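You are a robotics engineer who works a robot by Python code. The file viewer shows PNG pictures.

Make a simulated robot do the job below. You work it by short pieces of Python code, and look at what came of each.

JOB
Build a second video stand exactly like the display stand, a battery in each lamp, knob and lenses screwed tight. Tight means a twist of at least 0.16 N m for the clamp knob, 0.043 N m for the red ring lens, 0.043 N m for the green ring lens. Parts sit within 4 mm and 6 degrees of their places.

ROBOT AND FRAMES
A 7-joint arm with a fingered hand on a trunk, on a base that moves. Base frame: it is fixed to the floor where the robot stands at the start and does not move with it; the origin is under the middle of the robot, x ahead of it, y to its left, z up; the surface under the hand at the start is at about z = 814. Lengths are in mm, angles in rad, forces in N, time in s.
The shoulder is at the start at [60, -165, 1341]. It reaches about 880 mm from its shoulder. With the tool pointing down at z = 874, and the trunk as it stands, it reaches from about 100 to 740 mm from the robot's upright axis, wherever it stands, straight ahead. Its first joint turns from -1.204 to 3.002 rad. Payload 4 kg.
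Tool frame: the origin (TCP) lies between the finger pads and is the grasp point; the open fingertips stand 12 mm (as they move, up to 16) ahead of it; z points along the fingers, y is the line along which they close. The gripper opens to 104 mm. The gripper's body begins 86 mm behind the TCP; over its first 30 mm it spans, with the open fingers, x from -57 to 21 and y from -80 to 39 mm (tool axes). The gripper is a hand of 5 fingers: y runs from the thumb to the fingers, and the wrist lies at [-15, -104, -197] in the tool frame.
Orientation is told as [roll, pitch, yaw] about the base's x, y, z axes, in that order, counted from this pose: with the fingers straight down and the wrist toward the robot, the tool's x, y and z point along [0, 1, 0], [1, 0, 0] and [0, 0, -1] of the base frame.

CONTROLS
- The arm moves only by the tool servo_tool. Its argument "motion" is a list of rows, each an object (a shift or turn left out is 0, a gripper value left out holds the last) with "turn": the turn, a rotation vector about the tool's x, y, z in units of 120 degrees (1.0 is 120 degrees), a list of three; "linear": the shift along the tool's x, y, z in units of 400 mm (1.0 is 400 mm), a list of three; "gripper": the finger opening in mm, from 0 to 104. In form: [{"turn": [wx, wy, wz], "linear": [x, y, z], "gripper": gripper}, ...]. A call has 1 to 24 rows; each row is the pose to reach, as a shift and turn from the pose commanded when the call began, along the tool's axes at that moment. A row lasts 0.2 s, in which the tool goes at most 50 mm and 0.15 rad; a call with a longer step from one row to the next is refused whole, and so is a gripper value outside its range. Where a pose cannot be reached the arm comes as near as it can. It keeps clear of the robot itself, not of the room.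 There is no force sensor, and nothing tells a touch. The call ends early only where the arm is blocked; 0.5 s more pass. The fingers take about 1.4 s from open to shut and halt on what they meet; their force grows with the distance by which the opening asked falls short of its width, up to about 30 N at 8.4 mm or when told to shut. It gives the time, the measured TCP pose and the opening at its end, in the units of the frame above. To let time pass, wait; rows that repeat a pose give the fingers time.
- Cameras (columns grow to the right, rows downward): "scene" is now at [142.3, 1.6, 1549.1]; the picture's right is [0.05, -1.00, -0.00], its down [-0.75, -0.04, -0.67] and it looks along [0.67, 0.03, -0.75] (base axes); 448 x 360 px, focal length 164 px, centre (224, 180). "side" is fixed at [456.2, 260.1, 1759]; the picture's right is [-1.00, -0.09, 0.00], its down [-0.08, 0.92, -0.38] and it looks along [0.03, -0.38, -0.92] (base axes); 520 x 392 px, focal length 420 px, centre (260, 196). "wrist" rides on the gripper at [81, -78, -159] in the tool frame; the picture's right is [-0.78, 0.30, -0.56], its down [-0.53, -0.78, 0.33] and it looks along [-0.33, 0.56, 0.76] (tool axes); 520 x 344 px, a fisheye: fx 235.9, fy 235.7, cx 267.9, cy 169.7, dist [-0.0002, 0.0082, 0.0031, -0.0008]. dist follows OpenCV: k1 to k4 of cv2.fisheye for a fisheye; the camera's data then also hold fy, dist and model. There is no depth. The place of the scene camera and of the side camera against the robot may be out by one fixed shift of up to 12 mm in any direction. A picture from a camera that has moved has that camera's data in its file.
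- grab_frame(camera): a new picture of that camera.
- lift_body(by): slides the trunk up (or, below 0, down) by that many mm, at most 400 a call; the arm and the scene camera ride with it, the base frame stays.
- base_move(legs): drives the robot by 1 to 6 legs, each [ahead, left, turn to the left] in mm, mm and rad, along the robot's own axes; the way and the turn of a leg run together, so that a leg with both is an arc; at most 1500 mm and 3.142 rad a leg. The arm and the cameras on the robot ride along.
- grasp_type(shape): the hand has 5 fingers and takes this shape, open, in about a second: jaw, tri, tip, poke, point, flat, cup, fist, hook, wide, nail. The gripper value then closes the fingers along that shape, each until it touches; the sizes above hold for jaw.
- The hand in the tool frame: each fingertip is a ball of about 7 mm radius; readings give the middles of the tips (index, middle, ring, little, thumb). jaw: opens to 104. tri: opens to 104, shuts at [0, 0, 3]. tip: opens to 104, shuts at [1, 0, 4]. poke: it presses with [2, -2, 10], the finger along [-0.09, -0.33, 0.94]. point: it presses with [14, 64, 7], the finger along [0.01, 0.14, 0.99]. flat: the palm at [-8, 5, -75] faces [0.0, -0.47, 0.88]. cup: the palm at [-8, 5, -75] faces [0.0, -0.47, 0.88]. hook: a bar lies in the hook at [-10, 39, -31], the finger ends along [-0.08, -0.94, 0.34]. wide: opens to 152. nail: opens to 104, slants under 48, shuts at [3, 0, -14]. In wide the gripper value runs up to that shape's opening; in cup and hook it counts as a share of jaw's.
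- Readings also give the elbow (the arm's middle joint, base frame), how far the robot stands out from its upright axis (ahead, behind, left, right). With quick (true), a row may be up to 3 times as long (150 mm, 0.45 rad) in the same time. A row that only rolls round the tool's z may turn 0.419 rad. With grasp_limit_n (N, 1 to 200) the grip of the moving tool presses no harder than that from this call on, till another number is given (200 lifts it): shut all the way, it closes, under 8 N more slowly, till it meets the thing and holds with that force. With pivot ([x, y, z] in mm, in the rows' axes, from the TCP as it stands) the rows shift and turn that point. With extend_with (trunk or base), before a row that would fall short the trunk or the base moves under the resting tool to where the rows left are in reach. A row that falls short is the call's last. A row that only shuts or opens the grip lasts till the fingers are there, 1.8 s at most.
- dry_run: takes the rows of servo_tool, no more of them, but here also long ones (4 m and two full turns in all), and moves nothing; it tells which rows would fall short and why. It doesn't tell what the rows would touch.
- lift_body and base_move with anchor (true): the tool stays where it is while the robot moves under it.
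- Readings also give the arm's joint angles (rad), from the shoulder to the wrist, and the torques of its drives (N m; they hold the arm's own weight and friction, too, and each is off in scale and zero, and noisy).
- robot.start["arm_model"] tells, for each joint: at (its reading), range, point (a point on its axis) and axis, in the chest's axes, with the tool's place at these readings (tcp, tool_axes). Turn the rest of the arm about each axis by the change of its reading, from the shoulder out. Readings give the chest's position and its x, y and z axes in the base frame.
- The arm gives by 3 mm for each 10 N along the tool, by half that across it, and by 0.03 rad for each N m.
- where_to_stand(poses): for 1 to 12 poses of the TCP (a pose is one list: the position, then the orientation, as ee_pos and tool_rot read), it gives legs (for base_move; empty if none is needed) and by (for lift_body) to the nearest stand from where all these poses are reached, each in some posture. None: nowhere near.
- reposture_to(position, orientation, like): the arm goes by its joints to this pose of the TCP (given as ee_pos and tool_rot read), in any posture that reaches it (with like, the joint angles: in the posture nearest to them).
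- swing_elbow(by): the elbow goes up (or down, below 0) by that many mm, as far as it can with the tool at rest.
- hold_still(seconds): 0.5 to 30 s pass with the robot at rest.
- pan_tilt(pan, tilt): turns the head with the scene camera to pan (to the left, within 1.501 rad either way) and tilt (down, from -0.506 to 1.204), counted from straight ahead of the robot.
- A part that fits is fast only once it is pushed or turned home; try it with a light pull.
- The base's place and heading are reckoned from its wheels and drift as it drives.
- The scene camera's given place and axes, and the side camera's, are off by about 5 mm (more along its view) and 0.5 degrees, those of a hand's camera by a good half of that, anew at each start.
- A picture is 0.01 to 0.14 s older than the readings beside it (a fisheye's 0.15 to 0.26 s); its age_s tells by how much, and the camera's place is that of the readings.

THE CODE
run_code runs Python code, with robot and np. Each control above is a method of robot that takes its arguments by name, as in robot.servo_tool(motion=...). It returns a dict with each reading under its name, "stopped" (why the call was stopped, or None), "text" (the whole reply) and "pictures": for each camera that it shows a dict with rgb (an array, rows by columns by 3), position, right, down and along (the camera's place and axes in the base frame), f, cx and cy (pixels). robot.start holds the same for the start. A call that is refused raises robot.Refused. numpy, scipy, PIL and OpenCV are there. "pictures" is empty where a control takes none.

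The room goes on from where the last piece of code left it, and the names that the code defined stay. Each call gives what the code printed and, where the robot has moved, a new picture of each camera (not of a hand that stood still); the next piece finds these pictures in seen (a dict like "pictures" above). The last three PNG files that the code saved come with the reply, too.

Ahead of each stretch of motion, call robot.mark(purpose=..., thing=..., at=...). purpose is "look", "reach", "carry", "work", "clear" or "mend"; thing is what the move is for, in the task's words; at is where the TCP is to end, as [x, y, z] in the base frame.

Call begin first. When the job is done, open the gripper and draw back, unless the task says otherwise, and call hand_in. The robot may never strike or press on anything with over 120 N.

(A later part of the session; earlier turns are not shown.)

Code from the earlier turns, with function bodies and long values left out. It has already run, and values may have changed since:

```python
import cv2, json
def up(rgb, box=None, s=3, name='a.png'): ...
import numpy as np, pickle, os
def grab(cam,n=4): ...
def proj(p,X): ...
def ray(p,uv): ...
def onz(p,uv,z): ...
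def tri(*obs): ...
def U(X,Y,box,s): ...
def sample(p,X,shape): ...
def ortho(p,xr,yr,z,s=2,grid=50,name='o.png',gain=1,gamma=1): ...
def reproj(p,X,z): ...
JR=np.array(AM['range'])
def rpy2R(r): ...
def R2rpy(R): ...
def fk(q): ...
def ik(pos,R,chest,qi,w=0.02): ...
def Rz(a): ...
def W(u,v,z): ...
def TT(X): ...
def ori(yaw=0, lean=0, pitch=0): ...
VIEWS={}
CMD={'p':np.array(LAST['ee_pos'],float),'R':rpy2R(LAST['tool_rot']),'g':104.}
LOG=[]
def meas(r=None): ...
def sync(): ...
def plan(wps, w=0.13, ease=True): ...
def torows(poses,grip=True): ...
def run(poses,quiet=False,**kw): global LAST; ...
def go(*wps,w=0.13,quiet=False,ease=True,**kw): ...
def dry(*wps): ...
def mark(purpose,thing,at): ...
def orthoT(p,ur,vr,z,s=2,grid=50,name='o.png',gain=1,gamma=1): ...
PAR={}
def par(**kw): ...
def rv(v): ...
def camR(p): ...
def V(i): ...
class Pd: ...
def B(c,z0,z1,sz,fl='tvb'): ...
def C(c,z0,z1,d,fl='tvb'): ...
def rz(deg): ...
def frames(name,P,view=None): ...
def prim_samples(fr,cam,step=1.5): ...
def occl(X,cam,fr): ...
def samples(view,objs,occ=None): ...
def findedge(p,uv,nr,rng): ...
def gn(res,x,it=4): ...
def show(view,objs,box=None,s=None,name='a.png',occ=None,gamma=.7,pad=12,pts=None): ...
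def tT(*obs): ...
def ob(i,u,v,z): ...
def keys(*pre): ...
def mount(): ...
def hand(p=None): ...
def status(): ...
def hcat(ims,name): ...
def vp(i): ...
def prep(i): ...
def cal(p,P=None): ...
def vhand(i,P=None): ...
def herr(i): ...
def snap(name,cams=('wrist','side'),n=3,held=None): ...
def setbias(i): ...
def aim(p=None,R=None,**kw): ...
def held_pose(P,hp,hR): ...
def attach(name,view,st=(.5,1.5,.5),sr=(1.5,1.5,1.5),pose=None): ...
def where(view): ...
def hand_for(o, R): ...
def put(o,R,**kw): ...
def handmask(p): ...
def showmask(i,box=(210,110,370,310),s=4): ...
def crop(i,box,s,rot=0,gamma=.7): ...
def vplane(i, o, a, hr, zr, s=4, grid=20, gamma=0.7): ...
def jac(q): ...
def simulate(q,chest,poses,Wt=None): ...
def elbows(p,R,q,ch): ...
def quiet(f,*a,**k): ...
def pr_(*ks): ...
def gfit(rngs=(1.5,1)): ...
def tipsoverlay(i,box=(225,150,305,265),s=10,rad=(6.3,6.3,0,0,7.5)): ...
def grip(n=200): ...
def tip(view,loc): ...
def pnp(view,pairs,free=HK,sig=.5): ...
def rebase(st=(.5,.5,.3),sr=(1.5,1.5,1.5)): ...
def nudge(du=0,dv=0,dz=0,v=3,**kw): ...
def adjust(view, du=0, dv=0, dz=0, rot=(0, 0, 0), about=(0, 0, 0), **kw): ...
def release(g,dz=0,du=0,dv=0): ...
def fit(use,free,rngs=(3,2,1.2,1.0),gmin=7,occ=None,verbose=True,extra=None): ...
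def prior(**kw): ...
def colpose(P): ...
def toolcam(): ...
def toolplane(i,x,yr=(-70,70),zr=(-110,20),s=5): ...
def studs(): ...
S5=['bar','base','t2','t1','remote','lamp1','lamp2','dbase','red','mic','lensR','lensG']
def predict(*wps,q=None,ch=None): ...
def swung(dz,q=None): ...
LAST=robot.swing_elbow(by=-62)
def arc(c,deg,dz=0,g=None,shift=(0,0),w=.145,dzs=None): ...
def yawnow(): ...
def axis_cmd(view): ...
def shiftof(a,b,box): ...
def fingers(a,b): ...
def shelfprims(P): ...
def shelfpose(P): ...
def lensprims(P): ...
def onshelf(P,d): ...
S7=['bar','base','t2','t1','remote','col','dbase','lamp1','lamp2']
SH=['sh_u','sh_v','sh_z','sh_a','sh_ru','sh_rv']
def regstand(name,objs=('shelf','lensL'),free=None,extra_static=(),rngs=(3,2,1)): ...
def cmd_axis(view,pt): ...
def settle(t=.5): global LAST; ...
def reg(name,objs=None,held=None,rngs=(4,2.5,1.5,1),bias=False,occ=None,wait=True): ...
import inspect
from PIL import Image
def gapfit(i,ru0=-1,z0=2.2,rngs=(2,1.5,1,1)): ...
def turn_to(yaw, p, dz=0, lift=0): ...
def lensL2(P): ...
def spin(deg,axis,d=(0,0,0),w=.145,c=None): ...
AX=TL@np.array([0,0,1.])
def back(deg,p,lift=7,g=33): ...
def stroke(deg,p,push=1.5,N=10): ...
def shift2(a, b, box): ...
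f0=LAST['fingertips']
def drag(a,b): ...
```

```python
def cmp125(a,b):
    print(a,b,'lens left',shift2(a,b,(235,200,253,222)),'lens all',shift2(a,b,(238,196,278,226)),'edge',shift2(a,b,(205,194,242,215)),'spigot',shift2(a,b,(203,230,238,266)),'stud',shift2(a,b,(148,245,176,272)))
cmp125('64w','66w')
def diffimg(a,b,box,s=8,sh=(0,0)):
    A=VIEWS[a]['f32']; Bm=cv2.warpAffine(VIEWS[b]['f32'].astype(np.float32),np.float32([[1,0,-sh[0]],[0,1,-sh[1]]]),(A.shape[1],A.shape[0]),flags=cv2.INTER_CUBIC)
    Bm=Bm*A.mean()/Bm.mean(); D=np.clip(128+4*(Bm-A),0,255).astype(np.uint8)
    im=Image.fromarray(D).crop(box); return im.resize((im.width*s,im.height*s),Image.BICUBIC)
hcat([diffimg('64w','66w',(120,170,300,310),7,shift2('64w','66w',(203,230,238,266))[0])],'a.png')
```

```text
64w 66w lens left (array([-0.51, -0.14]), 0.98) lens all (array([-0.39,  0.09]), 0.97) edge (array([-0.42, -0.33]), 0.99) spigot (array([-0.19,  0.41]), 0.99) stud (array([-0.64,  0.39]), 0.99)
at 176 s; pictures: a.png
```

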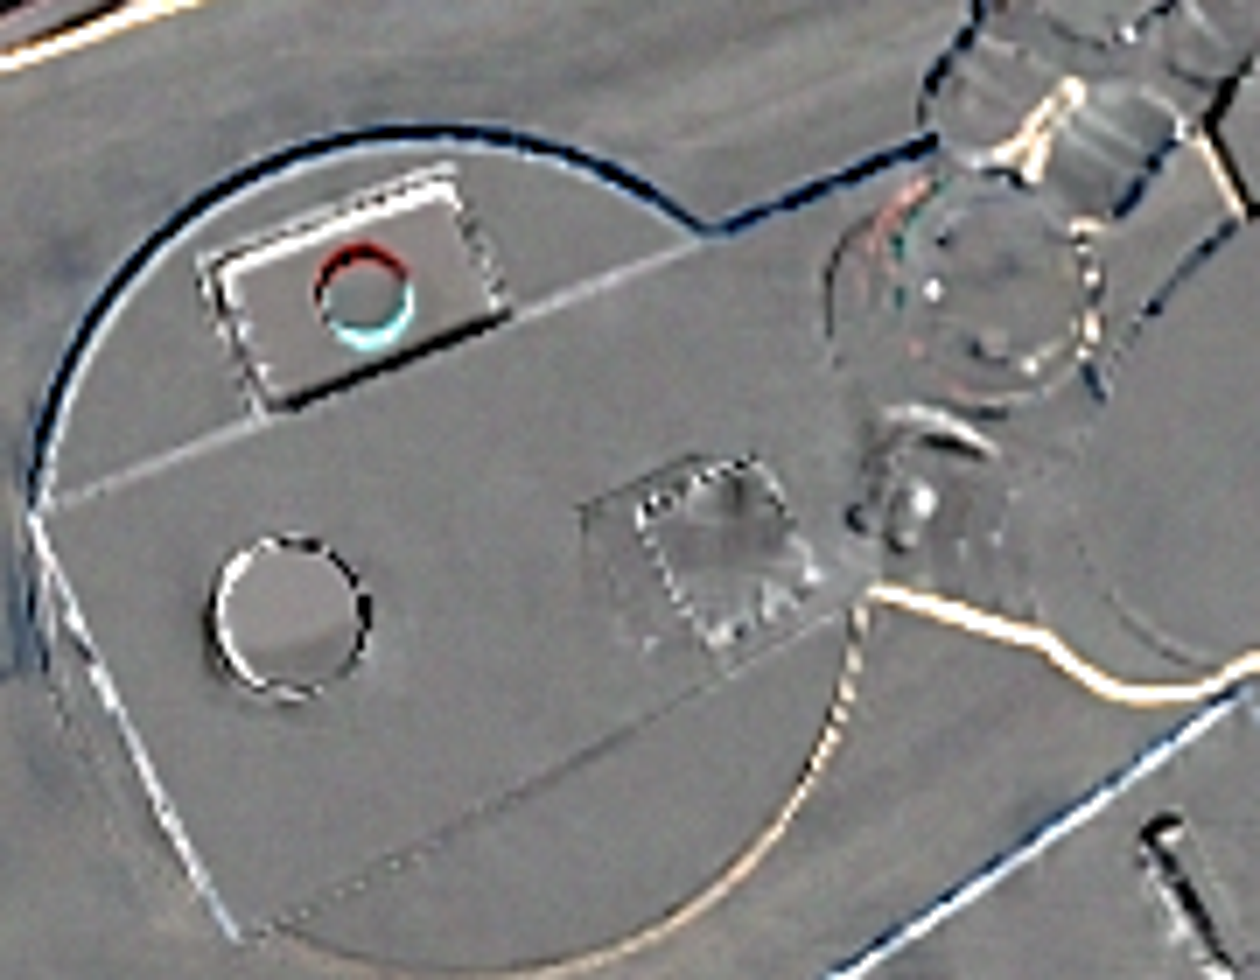

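```python
go(dict(p=W(482.6,247.9,945.6),v=3),quiet=True)
stroke(163,(484.0,246.7,944.2),push=1.2)
reg('67',S7,occ=['shelf','lensL']); gapfit('67w',-4.7,1.0); drag('60w','67w'); drag('65w','67w')
hcat([crop(i,(220,160,300,250),6) for i in ['61w','65w','67w']],'a.png')
```

```text
[[7.8, 16.8, 3.1], [-8.8, 15.1, 4.5], [0.3, -21.0, 2.5]] -> [[9.3, 11.9, 3.4], [-7.8, 18.5, 4.0], [-0.9, -19.0, 2.1]]
67 hand [483.8  249.99 945.63] err [-0.2   3.29  1.43] [ 0.35 -0.55  0.13] corr [-0.03 -0.22 -0.23  0.03 -0.05  0.  ] {'67w': (1086, 0.16)} open 21.4 tq [10.01, -0.86, 1.7, 4.44, -0.67, -1.55, -0.09]
sh_u=493.10(0.16) sh_v=201.73(0.37) sh_z=932.86(0.43) sh_a=-1.41(0.25) sh_ru=-4.58(0.78) sh_rv=-2.16(0.59) lL_z=0.83(0.94)
{'67w': (72, 0.19)}
60w 67w lens (array([-10.39,   3.96]), 0.83) thumb (array([1.05, 0.06]), 0.95) idx (array([-1.37,  3.67]), 0.97) mid (array([-0.38, -0.85]), 0.93) idxjoint (array([-1.48,  2.89]), 0.96)
65w 67w lens (array([-10.39,   3.44]), 0.85) thumb (array([ 1.17, -0.52]), 0.95) idx (array([-0.22,  1.83]), 0.97) mid (array([ 0.35, -1.52]), 0.93) idxjoint (array([-0.55,  0.86]), 0.95)
at 183 s; pictures: scene, wrist, side, a.png
```

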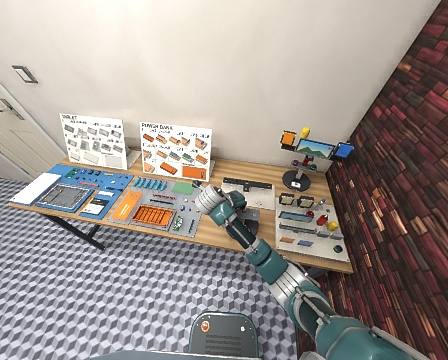

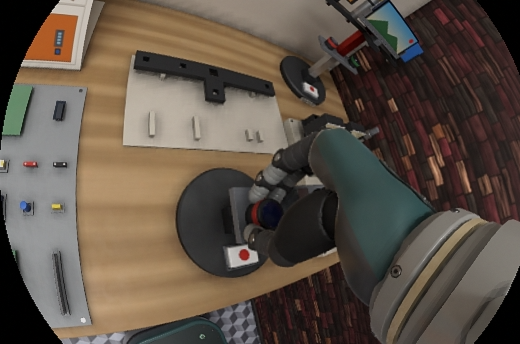

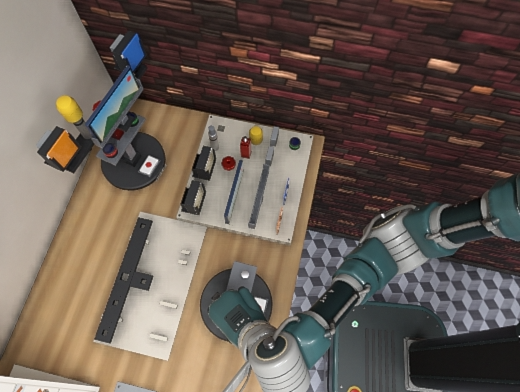

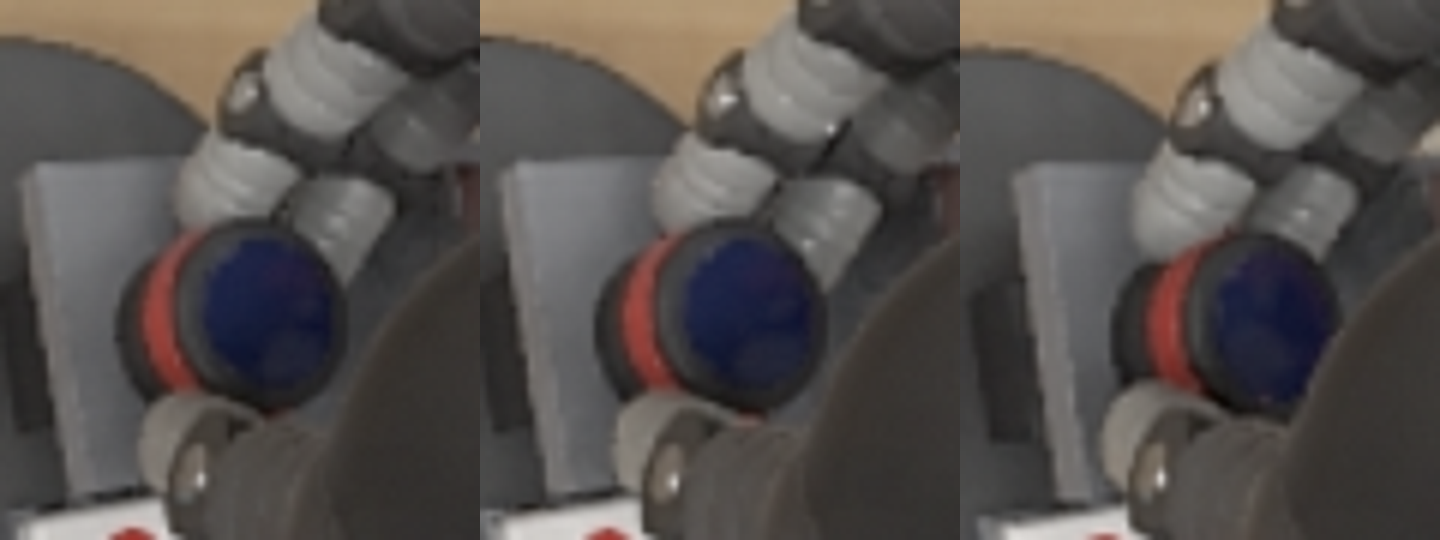

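```python
mark('clear','red ring lens',W(484,246.7,975))
release(40)
go(dict(p=W(484,246.7,975),R=ori(-30),v=15),quiet=True)
reg('68',S7,occ=['shelf','lensL']); gapfit('68w',-4,0.6)
fit({'68w':['shelf','lensL2']},SH+['lL_z','lL_a','lL_b'],rngs=(2,1.5,1,1),occ=['col'])
show('68w',['shelf','lensL'],box=(205,150,305,250),s=9,name='a.png')
```

```text
68 hand [482.94 248.33 975.31] err [-1.06  1.63  0.31] [-0.13  0.07 -0.14] corr [ 0.04 -0.02  0.09  0.03 -0.02  0.01] {'68w': (912, 0.15)} open 38.4 tq [12.85, -3.23, 1.66, 5.22, -0.54, 0.29, 0.06]
sh_u=493.45(0.19) sh_v=201.53(0.24) sh_z=933.05(0.37) sh_a=0.29(0.23) sh_ru=-3.44(0.66) sh_rv=0.16(0.50) lL_z=1.43(0.73)
{'68w': (195, 0.17)}
sh_u=493.47(0.19) sh_v=201.50(0.25) sh_z=933.08(0.37) sh_a=0.25(0.29) sh_ru=-3.74(0.92) sh_rv=0.16(1.12) lL_z=1.11(0.72) lL_a=1.76(1.42) lL_b=0.22(1.65)
{'68w': (200, 0.18)}
68w box (205, 150, 305, 250) s 9
at 186 s; pictures: scene, wrist, side, a.png
```

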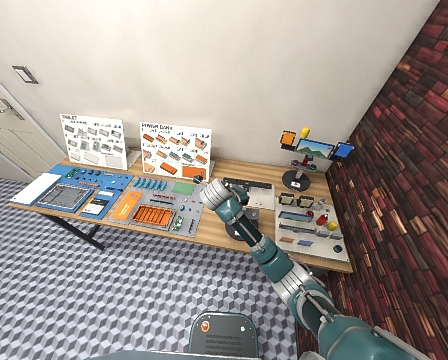

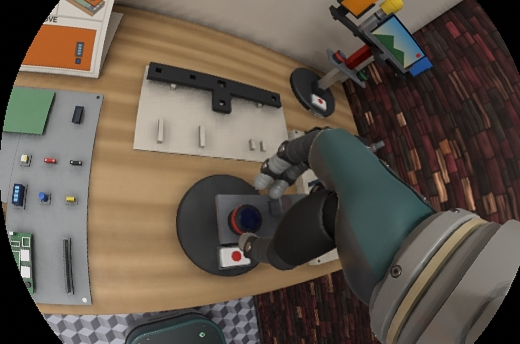

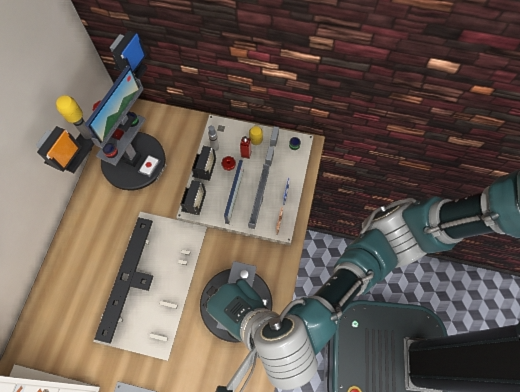

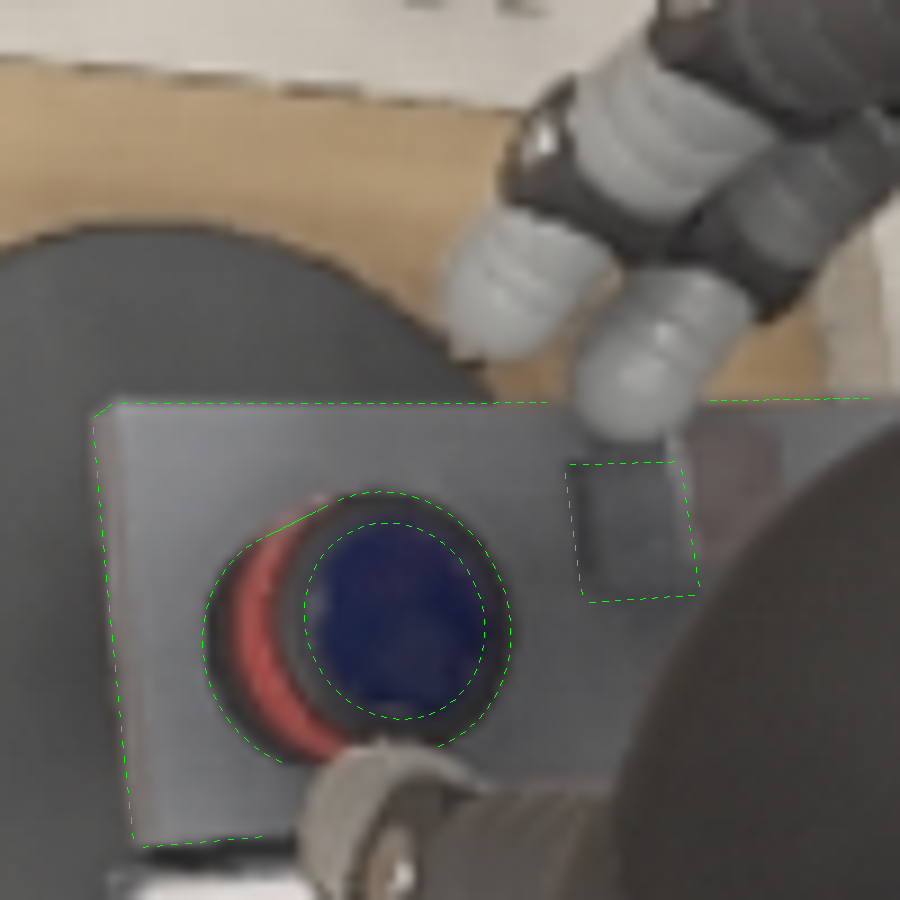

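```python
PAR['lL_z']=0.8
print(LAST['joint angles'],TT(LAST['elbow']))
G=np.array([PAR['lg_u'],PAR['lg_v'],PAR['lg_z']])
for yaw,lean in [(-10,10),(-10,5),(-20,8),(0,10),(-10,0)]:
    R=ori(yaw,lean); print(yaw,lean)
    wps=[dict(p=W(470,150,985),R=ori(-25),b=60),dict(p=W(G[0],G[1]+20,915),R=R,b=30),dict(p=W(G[0],G[1],868),R=R),dict(p=W(G[0],G[1],838.5),R=R)]
    qs=predict(*wps)
print(JR)
```

```text
[0.442, 0.098, -0.75, 1.82, -0.288, -1.941, 1.244] [ 224.16   46.55 1038.3 ]
-10 10
end q [-0.33  0.99 -0.11  1.69  0.32 -0.77  0.77] elbow [  60.08 -245.31 1158.37] min elbow v -264.0 min wrist v -172.0 limit margins [0.75 0.56 1.84 0.37 2.47 0.09 1.79]
-10 5
end q [-0.37  1.   -0.06  1.66  0.44 -0.69  0.71] elbow [  54.63 -247.23 1161.6 ] min elbow v -265.0 min wrist v -189.0 limit margins [0.69 0.56 1.84 0.36 2.37 0.09 1.79]
-20 8
end q [-0.31  0.92 -0.07  1.69  0.27 -0.89  0.88] elbow [  57.19 -231.9  1138.96] min elbow v -250.0 min wrist v -162.0 limit margins [0.79 0.56 1.84 0.37 2.52 0.09 1.79]
0 10
end q [-0.36  1.07 -0.15  1.66  0.43 -0.61  0.63] elbow [  64.94 -258.75 1181.31] min elbow v -277.0 min wrist v -190.0 limit margins [0.67 0.56 1.84 0.36 2.38 0.09 1.79]
-10 0
end q [-0.4   1.01 -0.03  1.63  0.58 -0.61  0.64] elbow [  51.33 -249.85 1166.08] min elbow v -266.0 min wrist v -206.0 limit margins [0.64 0.56 1.84 0.36 2.25 0.09 1.79]
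[[-1.15  2.97]
 [-0.4   2.57]
 [-2.57  2.57]
 [ 0.03  2.51]
 [-2.86  2.86]
 [-2.01  2.01]
 [-3.    3.  ]]
at 186 s; pictures: none, as the robot has not moved
```

```python
for c,r in LOG[-45:]:
    y=TT(c['R'][:,1]); print(TT(c['p']).round(0),round(np.degrees(np.arctan2(y[1],y[0]))),r['time_s'],TT(r['elbow']).round(),r['joint angles'])
R=ori(-10,8)
wps=[dict(p=W(470,150,985),R=ori(-25),b=60),dict(p=W(G[0],G[1]+20,915),R=R,b=30),dict(p=W(G[0],G[1],868),R=R),dict(p=W(G[0],G[1],838.5),R=R)]
ch=np.array(LAST['chest position'])
for dz in [-10,-20,-40,20]:
    q=swung(dz); print(dz,q,TT(fk(q)[2][3]+ch)); predict(*wps,q=q)
```

```text
[484. 245. 947.] 45 83.0 [ 190.  -32. 1032.] [0.3, 0.298, -0.48, 1.883, 0.468, -1.346, -0.044]
[482. 246. 947.] -35 85.7 [ 199.   63. 1028.] [0.365, 0.033, -0.695, 1.754, -0.405, -1.89, 1.267]
[482. 246. 947.] -35 87.2 [ 199.   63. 1028.] [0.365, 0.033, -0.693, 1.754, -0.403, -1.888, 1.265]
[485. 244. 954.] 125 91.9 [ 319.  -48. 1137.] [0.824, 0.426, -0.901, 1.36, 1.48, -1.543, -1.361]
[483. 246. 948.] 125 92.8 [ 321.  -44. 1136.] [0.836, 0.407, -0.932, 1.353, 1.438, -1.55, -1.323]
[483. 246. 948.] 125 94.1 [ 321.  -44. 1136.] [0.836, 0.407, -0.932, 1.353, 1.438, -1.55, -1.323]
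[483. 245. 951.] 125 95.2 [ 317.  -49. 1136.] [0.815, 0.424, -0.901, 1.358, 1.477, -1.534, -1.368]
[483. 246. 949.] -35 99.7 [ 205.   57. 1033.] [0.382, 0.051, -0.709, 1.756, -0.372, -1.897, 1.281]
[483. 246. 953.] -35 100.8 [ 204.   58. 1030.] [0.386, 0.051, -0.709, 1.763, -0.37, -1.904, 1.274]
[483. 246. 956.] -35 102.0 [ 208.   60. 1034.] [0.387, 0.049, -0.707, 1.768, -0.37, -1.913, 1.271]
[483. 246. 950.] -35 103.3 [ 205.   58. 1030.] [0.384, 0.051, -0.707, 1.759, -0.37, -1.897, 1.276]
[483. 246. 950.] -35 105.3 [ 205.   58. 1030.] [0.382, 0.051, -0.705, 1.759, -0.37, -1.897, 1.276]
[485. 246. 949.] 125 110.0 [ 319.  -45. 1135.] [0.824, 0.422, -0.915, 1.347, 1.484, -1.525, -1.37]
[483. 246. 950.] 125 111.0 [ 321.  -48. 1136.] [0.822, 0.424, -0.915, 1.353, 1.482, -1.525, -1.367]
[483. 246. 950.] 125 112.3 [ 318.  -46. 1134.] [0.822, 0.424, -0.915, 1.353, 1.482, -1.525, -1.367]
[484. 246. 949.] -35 116.8 [ 206.   55. 1031.] [0.389, 0.056, -0.717, 1.756, -0.361, -1.906, 1.293]
[484. 246. 949.] -35 118.8 [ 203.   55. 1030.] [0.391, 0.056, -0.717, 1.754, -0.361, -1.908, 1.292]
[483. 247. 949.] 128 123.4 [ 325.  -44. 1139.] [0.845, 0.417, -0.946, 1.328, 1.508, -1.532, -1.41]
[483. 247. 948.] 128 124.5 [ 329.  -37. 1146.] [0.869, 0.4, -0.974, 1.316, 1.48, -1.559, -1.367]
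[483. 247. 948.] 128 125.6 [ 329.  -37. 1146.] [0.869, 0.4, -0.974, 1.316, 1.48, -1.559, -1.368]
[483. 247. 946.] 128 126.5 [ 328.  -37. 1142.] [0.867, 0.398, -0.974, 1.311, 1.478, -1.557, -1.37]
[484. 247. 946.] 48 129.6 [ 253.  -89. 1089.] [0.541, 0.524, -0.843, 1.862, 0.602, -1.229, 0.206]
[484. 247. 945.] -35 132.5 [ 219.   56. 1037.] [0.426, 0.065, -0.784, 1.71, -0.372, -1.936, 1.314]
[484. 247. 945.] -35 134.7 [ 219.   56. 1037.] [0.426, 0.063, -0.784, 1.709, -0.372, -1.936, 1.314]
[483. 247. 947.] 128 139.4 [ 332.  -36. 1146.] [0.876, 0.401, -0.988, 1.314, 1.489, -1.557, -1.37]
[483. 247. 947.] 128 140.7 [ 332.  -36. 1146.] [0.876, 0.4, -0.988, 1.312, 1.487, -1.557, -1.367]
[484. 247. 945.] -35 145.2 [ 220.   54. 1036.] [0.433, 0.07, -0.789, 1.709, -0.361, -1.937, 1.328]
[484. 247. 945.] -35 147.2 [ 220.   54. 1036.] [0.433, 0.07, -0.789, 1.709, -0.36, -1.936, 1.326]
[484. 247. 947.] 35 149.7 [ 236.  -75. 1072.] [0.487, 0.471, -0.819, 1.904, 0.394, -1.323, 0.426]
[484. 247. 947.] 35 151.0 [ 240.  -75. 1073.] [0.487, 0.469, -0.819, 1.904, 0.393, -1.325, 0.428]
[484. 247. 946.] 35 151.7 [ 239.  -78. 1073.] [0.487, 0.469, -0.819, 1.901, 0.393, -1.321, 0.428]
[484. 247. 946.] 10 153.9 [ 227.  -37. 1052.] [0.438, 0.342, -0.819, 1.904, 0.061, -1.545, 0.796]
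[484. 247. 946.] -35 156.2 [ 216.   57. 1037.] [0.428, 0.063, -0.784, 1.709, -0.374, -1.941, 1.318]
[484. 247. 946.] -35 157.7 [ 219.   56. 1038.] [0.426, 0.066, -0.78, 1.712, -0.37, -1.936, 1.316]
[483. 247. 947.] 128 162.4 [ 331.  -42. 1141.] [0.874, 0.401, -0.983, 1.314, 1.487, -1.557, -1.37]
[483. 248. 946.] 128 163.3 [ 329.  -38. 1140.] [0.873, 0.4, -0.984, 1.314, 1.484, -1.553, -1.368]
[483. 248. 946.] 128 164.4 [ 329.  -38. 1140.] [0.873, 0.4, -0.984, 1.314, 1.484, -1.553, -1.368]
[484. 247. 945.] -35 169.0 [ 219.   52. 1039.] [0.435, 0.07, -0.791, 1.705, -0.36, -1.937, 1.326]
[484. 247. 945.] -35 171.0 [ 219.   52. 1039.] [0.435, 0.07, -0.792, 1.705, -0.36, -1.937, 1.323]
[483. 248. 946.] 128 175.6 [ 329.  -41. 1143.] [0.871, 0.401, -0.983, 1.318, 1.482, -1.552, -1.37]
[483. 248. 946.] 128 176.4 [ 326.  -38. 1143.] [0.871, 0.398, -0.983, 1.316, 1.478, -1.55, -1.367]
[483. 248. 946.] 128 177.5 [ 326.  -38. 1143.] [0.871, 0.4, -0.983, 1.316, 1.48, -1.55, -1.367]
[484. 247. 944.] -35 182.1 [ 220.   52. 1038.] [0.431, 0.073, -0.792, 1.716, -0.36, -1.93, 1.332]
[484. 247. 944.] -35 184.1 [ 220.   52. 1038.] [0.431, 0.073, -0.792, 1.712, -0.358, -1.936, 1.33]
[484. 247. 975.] -30 185.2 [ 224.   47. 1038.] [0.442, 0.099, -0.75, 1.822, -0.288, -1.941, 1.243]
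-10 [ 0.38  0.02 -0.67  1.82 -0.4  -1.91  1.14] [ 203.03   64.2  1031.7 ]
end q [-0.35  0.84  0.06  1.68  0.39 -0.8   0.53] elbow [  39.51 -217.81 1122.43] min elbow v -233.0 min wrist v -179.0 limit margins [0.75 0.48 1.93 0.37 2.43 0.12 1.9 ]
-20 [ 0.27 -0.13 -0.51  1.82 -0.6  -1.81  0.96] [ 163.14  110.58 1023.27]
end q [-0.3   0.59  0.27  1.68  0.38 -0.9   0.2 ] elbow [  27.45 -158.92 1068.82] min elbow v -170.0 min wrist v -179.0 limit margins [0.83 0.31 2.08 0.37 2.31 0.21 2.09]
-40 [ 0.27 -0.13 -0.51  1.82 -0.6  -1.81  0.96] [ 163.14  110.58 1023.27]
end q [-0.3   0.59  0.27  1.68  0.38 -0.9   0.2 ] elbow [  27.45 -158.92 1068.82] min elbow v -170.0 min wrist v -179.0 limit margins [0.83 0.31 2.08 0.37 2.31 0.21 2.09]
20 [ 0.54  0.19 -0.88  1.82 -0.12 -1.97  1.4 ] [ 254.67   16.56 1060.81]
end q [-0.2   1.23 -0.46  1.68  0.29 -0.66  1.13] elbow [ 100.02 -273.78 1218.68] min elbow v -289.0 min wrist v -179.0 limit margins [0.9  0.66 1.71 0.37 2.48 0.06 1.63]
at 186 s; pictures: none, as the robot has not moved
```

```python
def ik_elbow(p,R,ev,q0=None,ch=None):
    # joint angles for the pose with the elbow at table v = ev
    ch=np.array(LAST['chest position']) if ch is None else ch
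    q=simulate(q0 if q0 is not None else LAST['joint angles'],ch,plan([dict(p=p,R=R)]))[-1]
    for i in range(300):
        n=np.linalg.svd(jac(q)[0])[2][-1]; e=TT(fk(q)[2][3]+ch)[1]; s=(TT(fk(q+.01*n)[2][3]+ch)[1]-e)/.01
        if abs(e-ev)<1.5 or abs(s)<5: break
        q=simulate(q+.01*n*np.sign(s*(ev-e)),ch,[(p,R,0)])[0]
    return q
def jpath(q1,q0=None,n=11):
    ch=np.array(LAST['chest position']); q0=np.array(LAST['joint angles']) if q0 is None else q0
    for t in np.linspace(0,1,n):
        q=q0+(q1-q0)*t; p,R,J=fk(q)[:3]; print(round(t,2),'tcp',TT(p+ch).round(),'z',TT(R[:,2]).round(2),'elbow',TT(J[3]+ch).round(),'wrist',TT(J[5]+ch).round())
R=ori(-10,8); ph=W(G[0],G[1]+12,905)
q1=ik_elbow(ph,R,-150); print(q1); jpath(q1)
predict(dict(p=ph,R=R),q=q1) if 0 else None
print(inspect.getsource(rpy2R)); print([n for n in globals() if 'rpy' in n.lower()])
```

```text
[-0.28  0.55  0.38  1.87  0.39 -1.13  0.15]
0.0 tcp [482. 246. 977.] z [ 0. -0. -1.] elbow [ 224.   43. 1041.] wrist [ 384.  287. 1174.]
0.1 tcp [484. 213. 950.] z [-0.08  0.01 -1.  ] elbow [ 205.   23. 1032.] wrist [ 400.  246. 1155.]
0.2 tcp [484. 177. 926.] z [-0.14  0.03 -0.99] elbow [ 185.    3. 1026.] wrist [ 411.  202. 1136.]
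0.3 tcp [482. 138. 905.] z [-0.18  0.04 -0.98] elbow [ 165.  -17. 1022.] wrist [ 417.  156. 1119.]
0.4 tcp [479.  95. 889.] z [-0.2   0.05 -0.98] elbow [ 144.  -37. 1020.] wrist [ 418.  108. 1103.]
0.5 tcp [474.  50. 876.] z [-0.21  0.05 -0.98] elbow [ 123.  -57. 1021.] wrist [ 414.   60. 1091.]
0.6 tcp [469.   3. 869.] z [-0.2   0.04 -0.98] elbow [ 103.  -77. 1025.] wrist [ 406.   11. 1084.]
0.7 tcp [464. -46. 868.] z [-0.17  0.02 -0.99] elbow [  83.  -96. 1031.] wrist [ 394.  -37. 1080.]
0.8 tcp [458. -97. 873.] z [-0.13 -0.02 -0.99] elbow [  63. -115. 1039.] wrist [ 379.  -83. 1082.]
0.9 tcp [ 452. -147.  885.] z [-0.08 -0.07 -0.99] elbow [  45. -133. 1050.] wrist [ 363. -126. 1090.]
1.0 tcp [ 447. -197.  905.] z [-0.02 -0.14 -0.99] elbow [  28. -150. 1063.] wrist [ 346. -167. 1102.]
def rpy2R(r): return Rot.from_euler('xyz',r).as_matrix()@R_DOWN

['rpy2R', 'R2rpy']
at 186 s; pictures: none, as the robot has not moved
```

```python
mid=[dict(p=W(465,60,985),R=ori(-15,3))]
qs=predict(*mid); qm=qs[-1]
ph=W(G[0],G[1]+8,915); q1=ik_elbow(ph,R,-150); print(q1); jpath(q1,qm)
CMDs=dict(CMD); CMD.update(p=ph,R=R)
predict(dict(p=W(G[0],G[1],868)),dict(p=W(G[0],G[1],838.5)),q=q1)
predict(dict(p=W(G[0],G[1],838.5)),dict(p=W(G[0],G[1],900),b=30),dict(p=W(470,60,975),R=ori(60,4),b=50),dict(p=W(481,158,975),R=ori(125,8)),q=q1)
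CMD.update(CMDs)
```

```text
end q [ 0.19  0.62 -0.44  2.18  0.11 -1.69  0.95] elbow [ 160.24 -138.61 1069.35] min elbow v -139.0 min wrist v 83.0 limit margins [1.34 0.56 1.84 0.33 2.61 0.09 1.8 ]
[-0.28  0.56  0.41  1.88  0.41 -1.15  0.13]
0.0 tcp [465.  60. 985.] z [-0.01 -0.05 -1.  ] elbow [ 160. -139. 1069.] wrist [ 363.   83. 1183.]
0.1 tcp [470.  43. 977.] z [-0.03 -0.05 -1.  ] elbow [ 148. -140. 1066.] wrist [ 371.   63. 1176.]
0.2 tcp [474.  24. 968.] z [-0.04 -0.05 -1.  ] elbow [ 136. -141. 1063.] wrist [ 377.   41. 1169.]
0.3 tcp [477.   3. 960.] z [-0.05 -0.04 -1.  ] elbow [ 123. -142. 1061.] wrist [ 382.   18. 1162.]
0.4 tcp [478. -20. 952.] z [-0.06 -0.05 -1.  ] elbow [ 110. -143. 1059.] wrist [ 384.   -6. 1154.]
0.5 tcp [478. -46. 944.] z [-0.06 -0.05 -1.  ] elbow [  97. -145. 1058.] wrist [ 384.  -31. 1147.]
0.6 tcp [476. -73. 937.] z [-0.06 -0.06 -1.  ] elbow [  84. -146. 1058.] wrist [ 382.  -58. 1139.]
0.7 tcp [ 472. -103.  930.] z [-0.05 -0.07 -1.  ] elbow [  71. -147. 1058.] wrist [ 377.  -86. 1131.]
0.8 tcp [ 466. -134.  924.] z [-0.04 -0.09 -1.  ] elbow [  57. -149. 1059.] wrist [ 369. -114. 1124.]
0.9 tcp [ 457. -167.  919.] z [-0.03 -0.11 -0.99] elbow [  43. -150. 1061.] wrist [ 359. -142. 1118.]
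1.0 tcp [ 447. -201.  915.] z [-0.02 -0.14 -0.99] elbow [  30. -151. 1063.] wrist [ 346. -171. 1112.]
end q [-0.26  0.5   0.34  1.68  0.36 -0.94  0.08] elbow [  28.78 -133.19 1051.49] min elbow v -148.0 min wrist v -179.0 limit margins [0.87 0.9  2.17 0.67 2.46 0.9  2.89]
end q [ 0.59  0.55 -0.54  1.56  1.4  -1.66 -1.51] elbow [ 264.62 -101.74 1107.08] min elbow v -189.0 min wrist v -179.0 limit margins [0.86 0.91 2.02 0.52 1.46 0.34 1.49]
at 186 s; pictures: none, as the robot has not moved
```

```python
def repost(p,R,q):
    global LAST
    LAST=robot.reposture_to(position=[float(x) for x in p],orientation=[float(x) for x in R2rpy(R)],like=[float(x) for x in q])
    CMD['p'],CMD['R']=np.array(p,float),R
    LOG.append((dict(CMD),{k:v for k,v in LAST.items() if k!='pictures'}))
    if LAST['stopped']: print(LAST['text']); sync(); raise RuntimeError('stopped')
    print('elbow',TT(LAST['elbow']),LAST['joint angles'],TT(LAST['ee_pos']))
mark('reach','green ring lens',W(G[0],G[1],839))
go(dict(p=W(478,215,992),R=ori(-27),b=25),dict(p=W(465,60,985),R=ori(-15,3),g=37),quiet=True)
RG=ori(-10,8)
repost(ph,RG,q1)
go(dict(p=W(G[0]+1,G[1]+3.5,868),R=RG,v=25),quiet=True)
S5=[s for s in S5 if s not in('lensR','lensG')]; print(S5)
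reg('69',S5,occ=['lensG'])
fit({'69w':['lensG']},['lg_u','lg_v'],rngs=(3,2,1))
show('69w',['lensG'],pad=40,name='a.png')
```

```text
elbow [  26.76 -151.17 1062.3 ] [-0.284, 0.555, 0.41, 1.895, 0.401, -1.157, 0.136] [ 447.36 -202.06  914.2 ]
['bar', 'base', 't2', 't1', 'remote', 'lamp1', 'lamp2', 'dbase', 'red', 'mic']
69 hand [ 447.16 -205.56  868.19] err [-0.38  0.24  0.19] [ 0.02 -0.04 -0.01] corr [-0.12 -0.25  0.16  0.01  0.02 -0.03] {'69w': (769, 0.13)} open 36.0 tq [4.46, 9.84, 3.6, 5.87, -0.04, 0.72, 0.05]
lg_u=446.70(0.13) lg_v=-209.09(0.14)
{'69w': (100, 0.15)}
69w box (183, 162, 298, 273) s 11
at 191 s; pictures: scene, wrist, side, a.png
```

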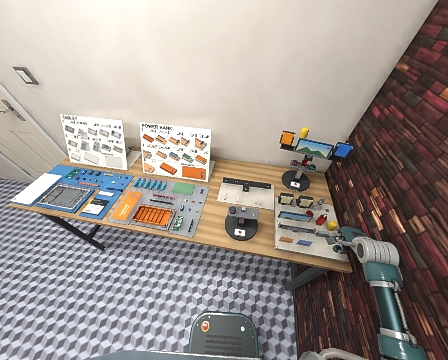

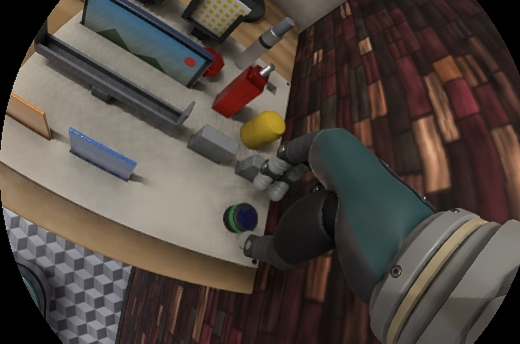

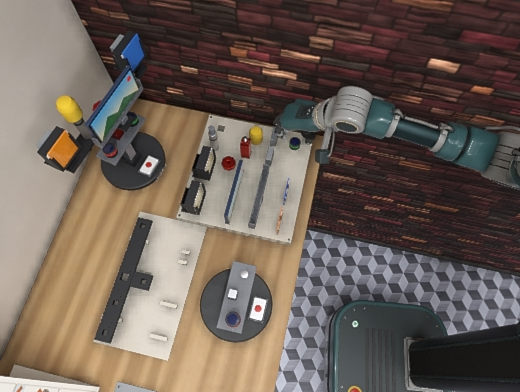

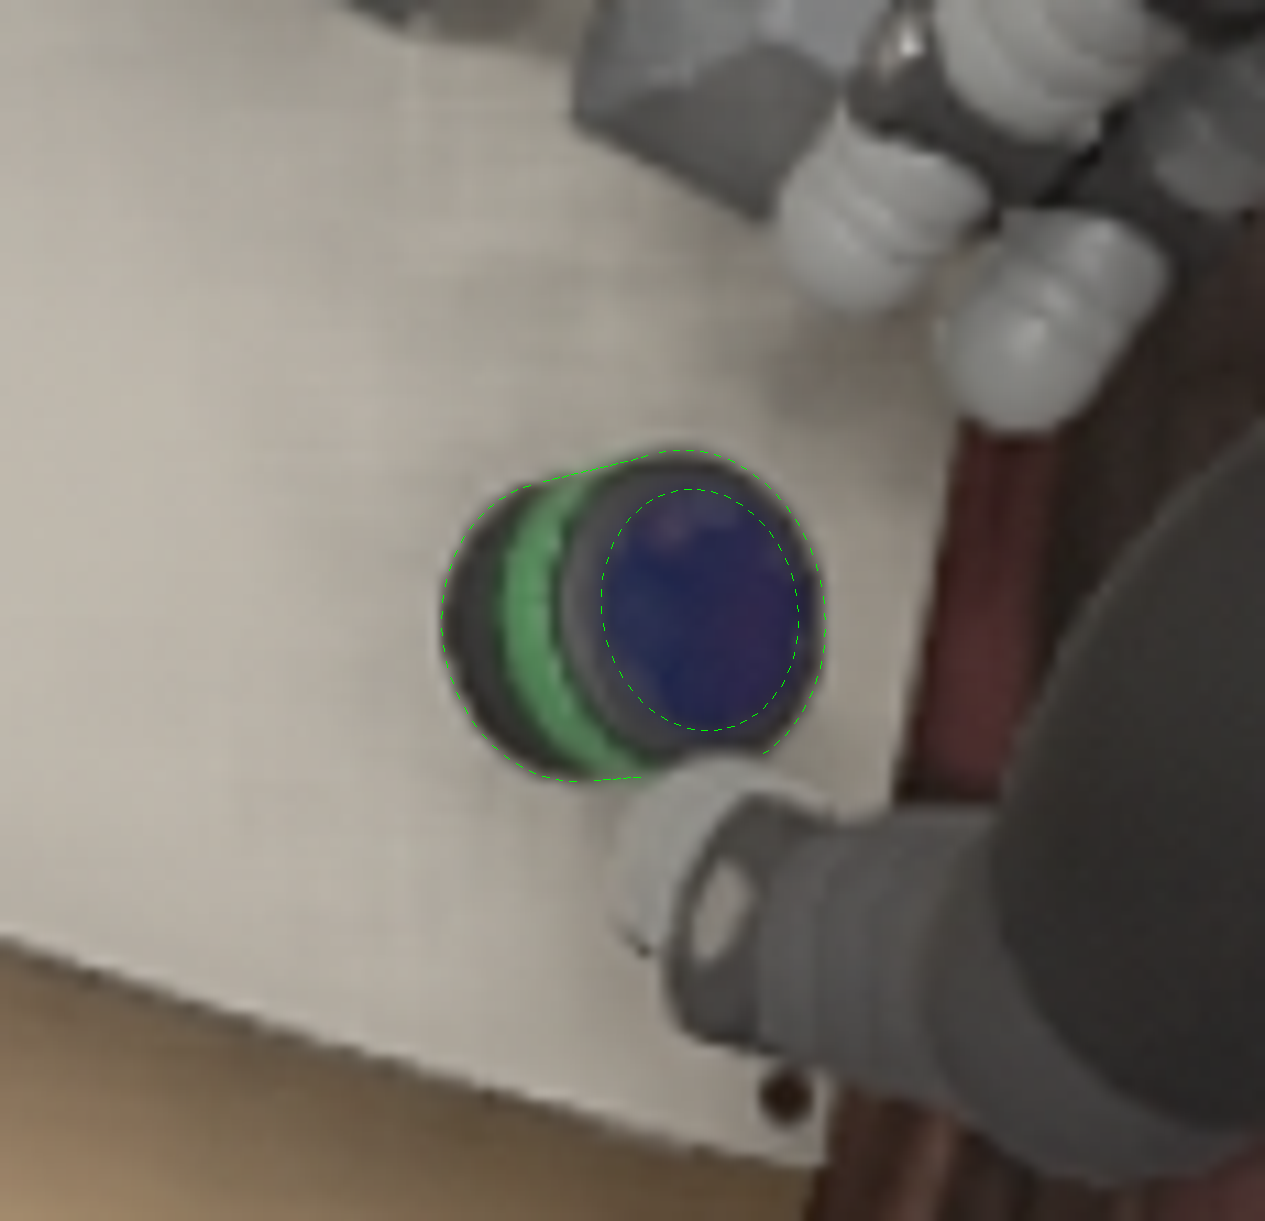

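```python
crop('69w',(0,0,310,200),5).save('a.png')
crop('40w',(60,0,380,260),4).save('b.png')
crop('11w',(100,0,420,260),4).save('c.png')
for i in ['9w','10w','11w','12w','39w','40w','41w','42w','69w']:
    if i in VIEWS: print(i,TT(V(i)['position']))
```

```text
9w [ 530.11   14.7  1130.57]
10w [ 560.22  -57.53 1108.5 ]
11w [ 561.85  -82.93 1032.39]
12w [ 562.16  -82.68 1032.83]
39w [ 391.6   190.35 1151.55]
40w [ 362.28  -53.14 1049.35]
41w [ 363.6   -54.11 1002.24]
42w [ 464.04  134.61 1121.78]
69w [ 387.7  -92.3 1019. ]
at 191 s; pictures: a.png, b.png, c.png
```

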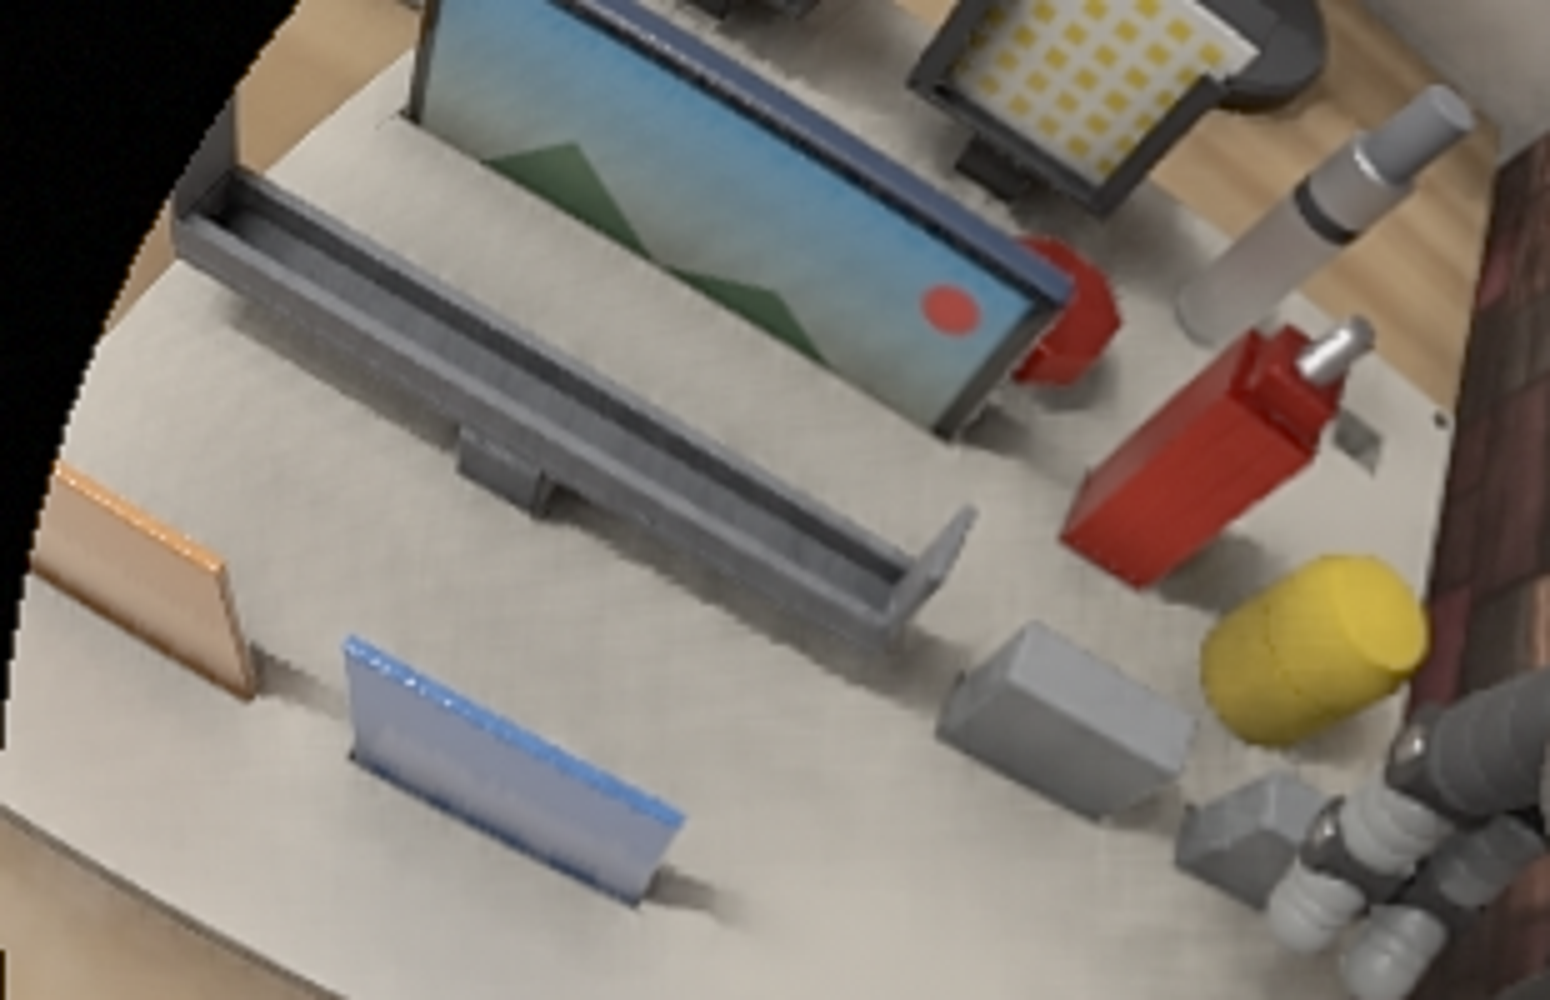

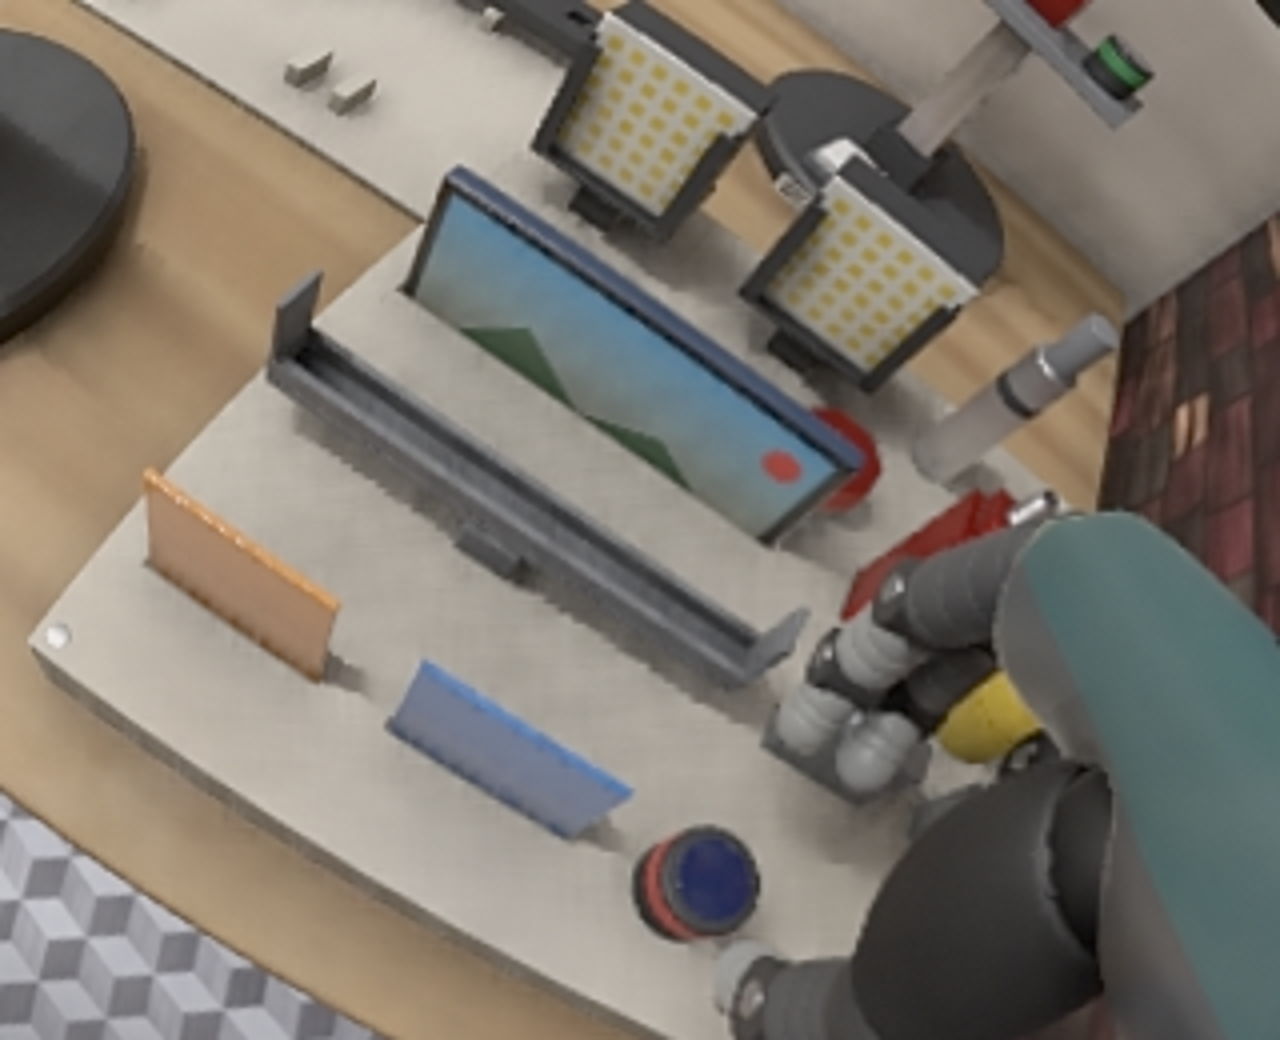

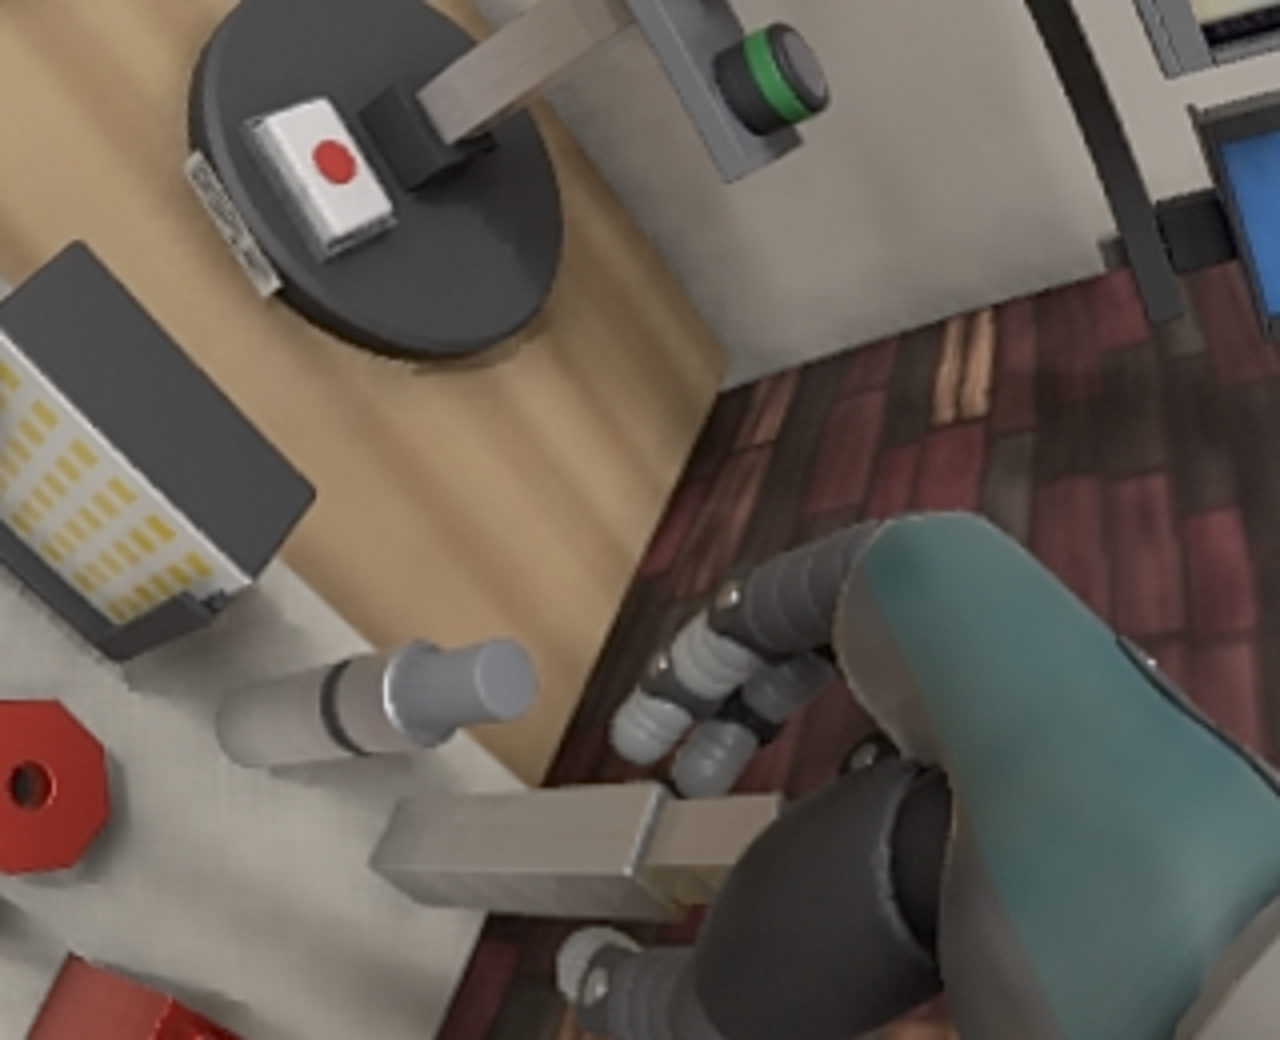

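```python
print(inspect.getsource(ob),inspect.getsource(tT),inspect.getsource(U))
def onT(i,x,y,z): return TT(onz(V(i),np.array([[x,y]],float),z)).ravel().round(1)
def hgt(i,x,y,uv):
    # height at which the pixel's ray passes the upright at uv
    c=V(i); o=TT(c['position']); d=TT(ray(c,np.array([[x,y]],float))[0]); t=np.dot(np.array(uv[:2])-o[:2],d[:2])/np.dot(d[:2],d[:2]); return (o+t*d).round(1)
z=822.6
for n,(x,y) in dict(b1_fl=(937,732),b1_fr=(1102,820),b2_fl=(1176,862),fb_l=(350,762),fb_r=(640,905),fo_r=(252,700),ph_l=(408,122),ph_r=(947,440),cr_l=(458,470),cr_r=(540,517)).items():
    print(n,onT('69w',x/5,y/5,z))
print(hgt('69w',1003/5,672/5,onT('69w',937/5,732/5,z)),hgt('69w',346/5,652/5,onT('69w',350/5,762/5,z)),hgt('69w',1062/5,310/5,onT('69w',947/5,440/5,z)))
```

```text
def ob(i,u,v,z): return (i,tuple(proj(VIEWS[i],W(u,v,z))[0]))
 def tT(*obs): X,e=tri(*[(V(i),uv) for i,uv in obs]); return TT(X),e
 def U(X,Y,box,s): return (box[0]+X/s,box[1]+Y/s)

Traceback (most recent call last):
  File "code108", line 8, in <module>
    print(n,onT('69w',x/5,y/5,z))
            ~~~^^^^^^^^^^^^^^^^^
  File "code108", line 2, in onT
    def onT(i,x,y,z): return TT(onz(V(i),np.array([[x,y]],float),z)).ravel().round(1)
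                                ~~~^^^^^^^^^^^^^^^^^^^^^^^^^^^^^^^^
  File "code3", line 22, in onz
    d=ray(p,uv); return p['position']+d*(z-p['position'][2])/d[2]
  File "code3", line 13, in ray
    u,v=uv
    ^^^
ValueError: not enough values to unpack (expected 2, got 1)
at 191 s; pictures: none, as the robot has not moved
```

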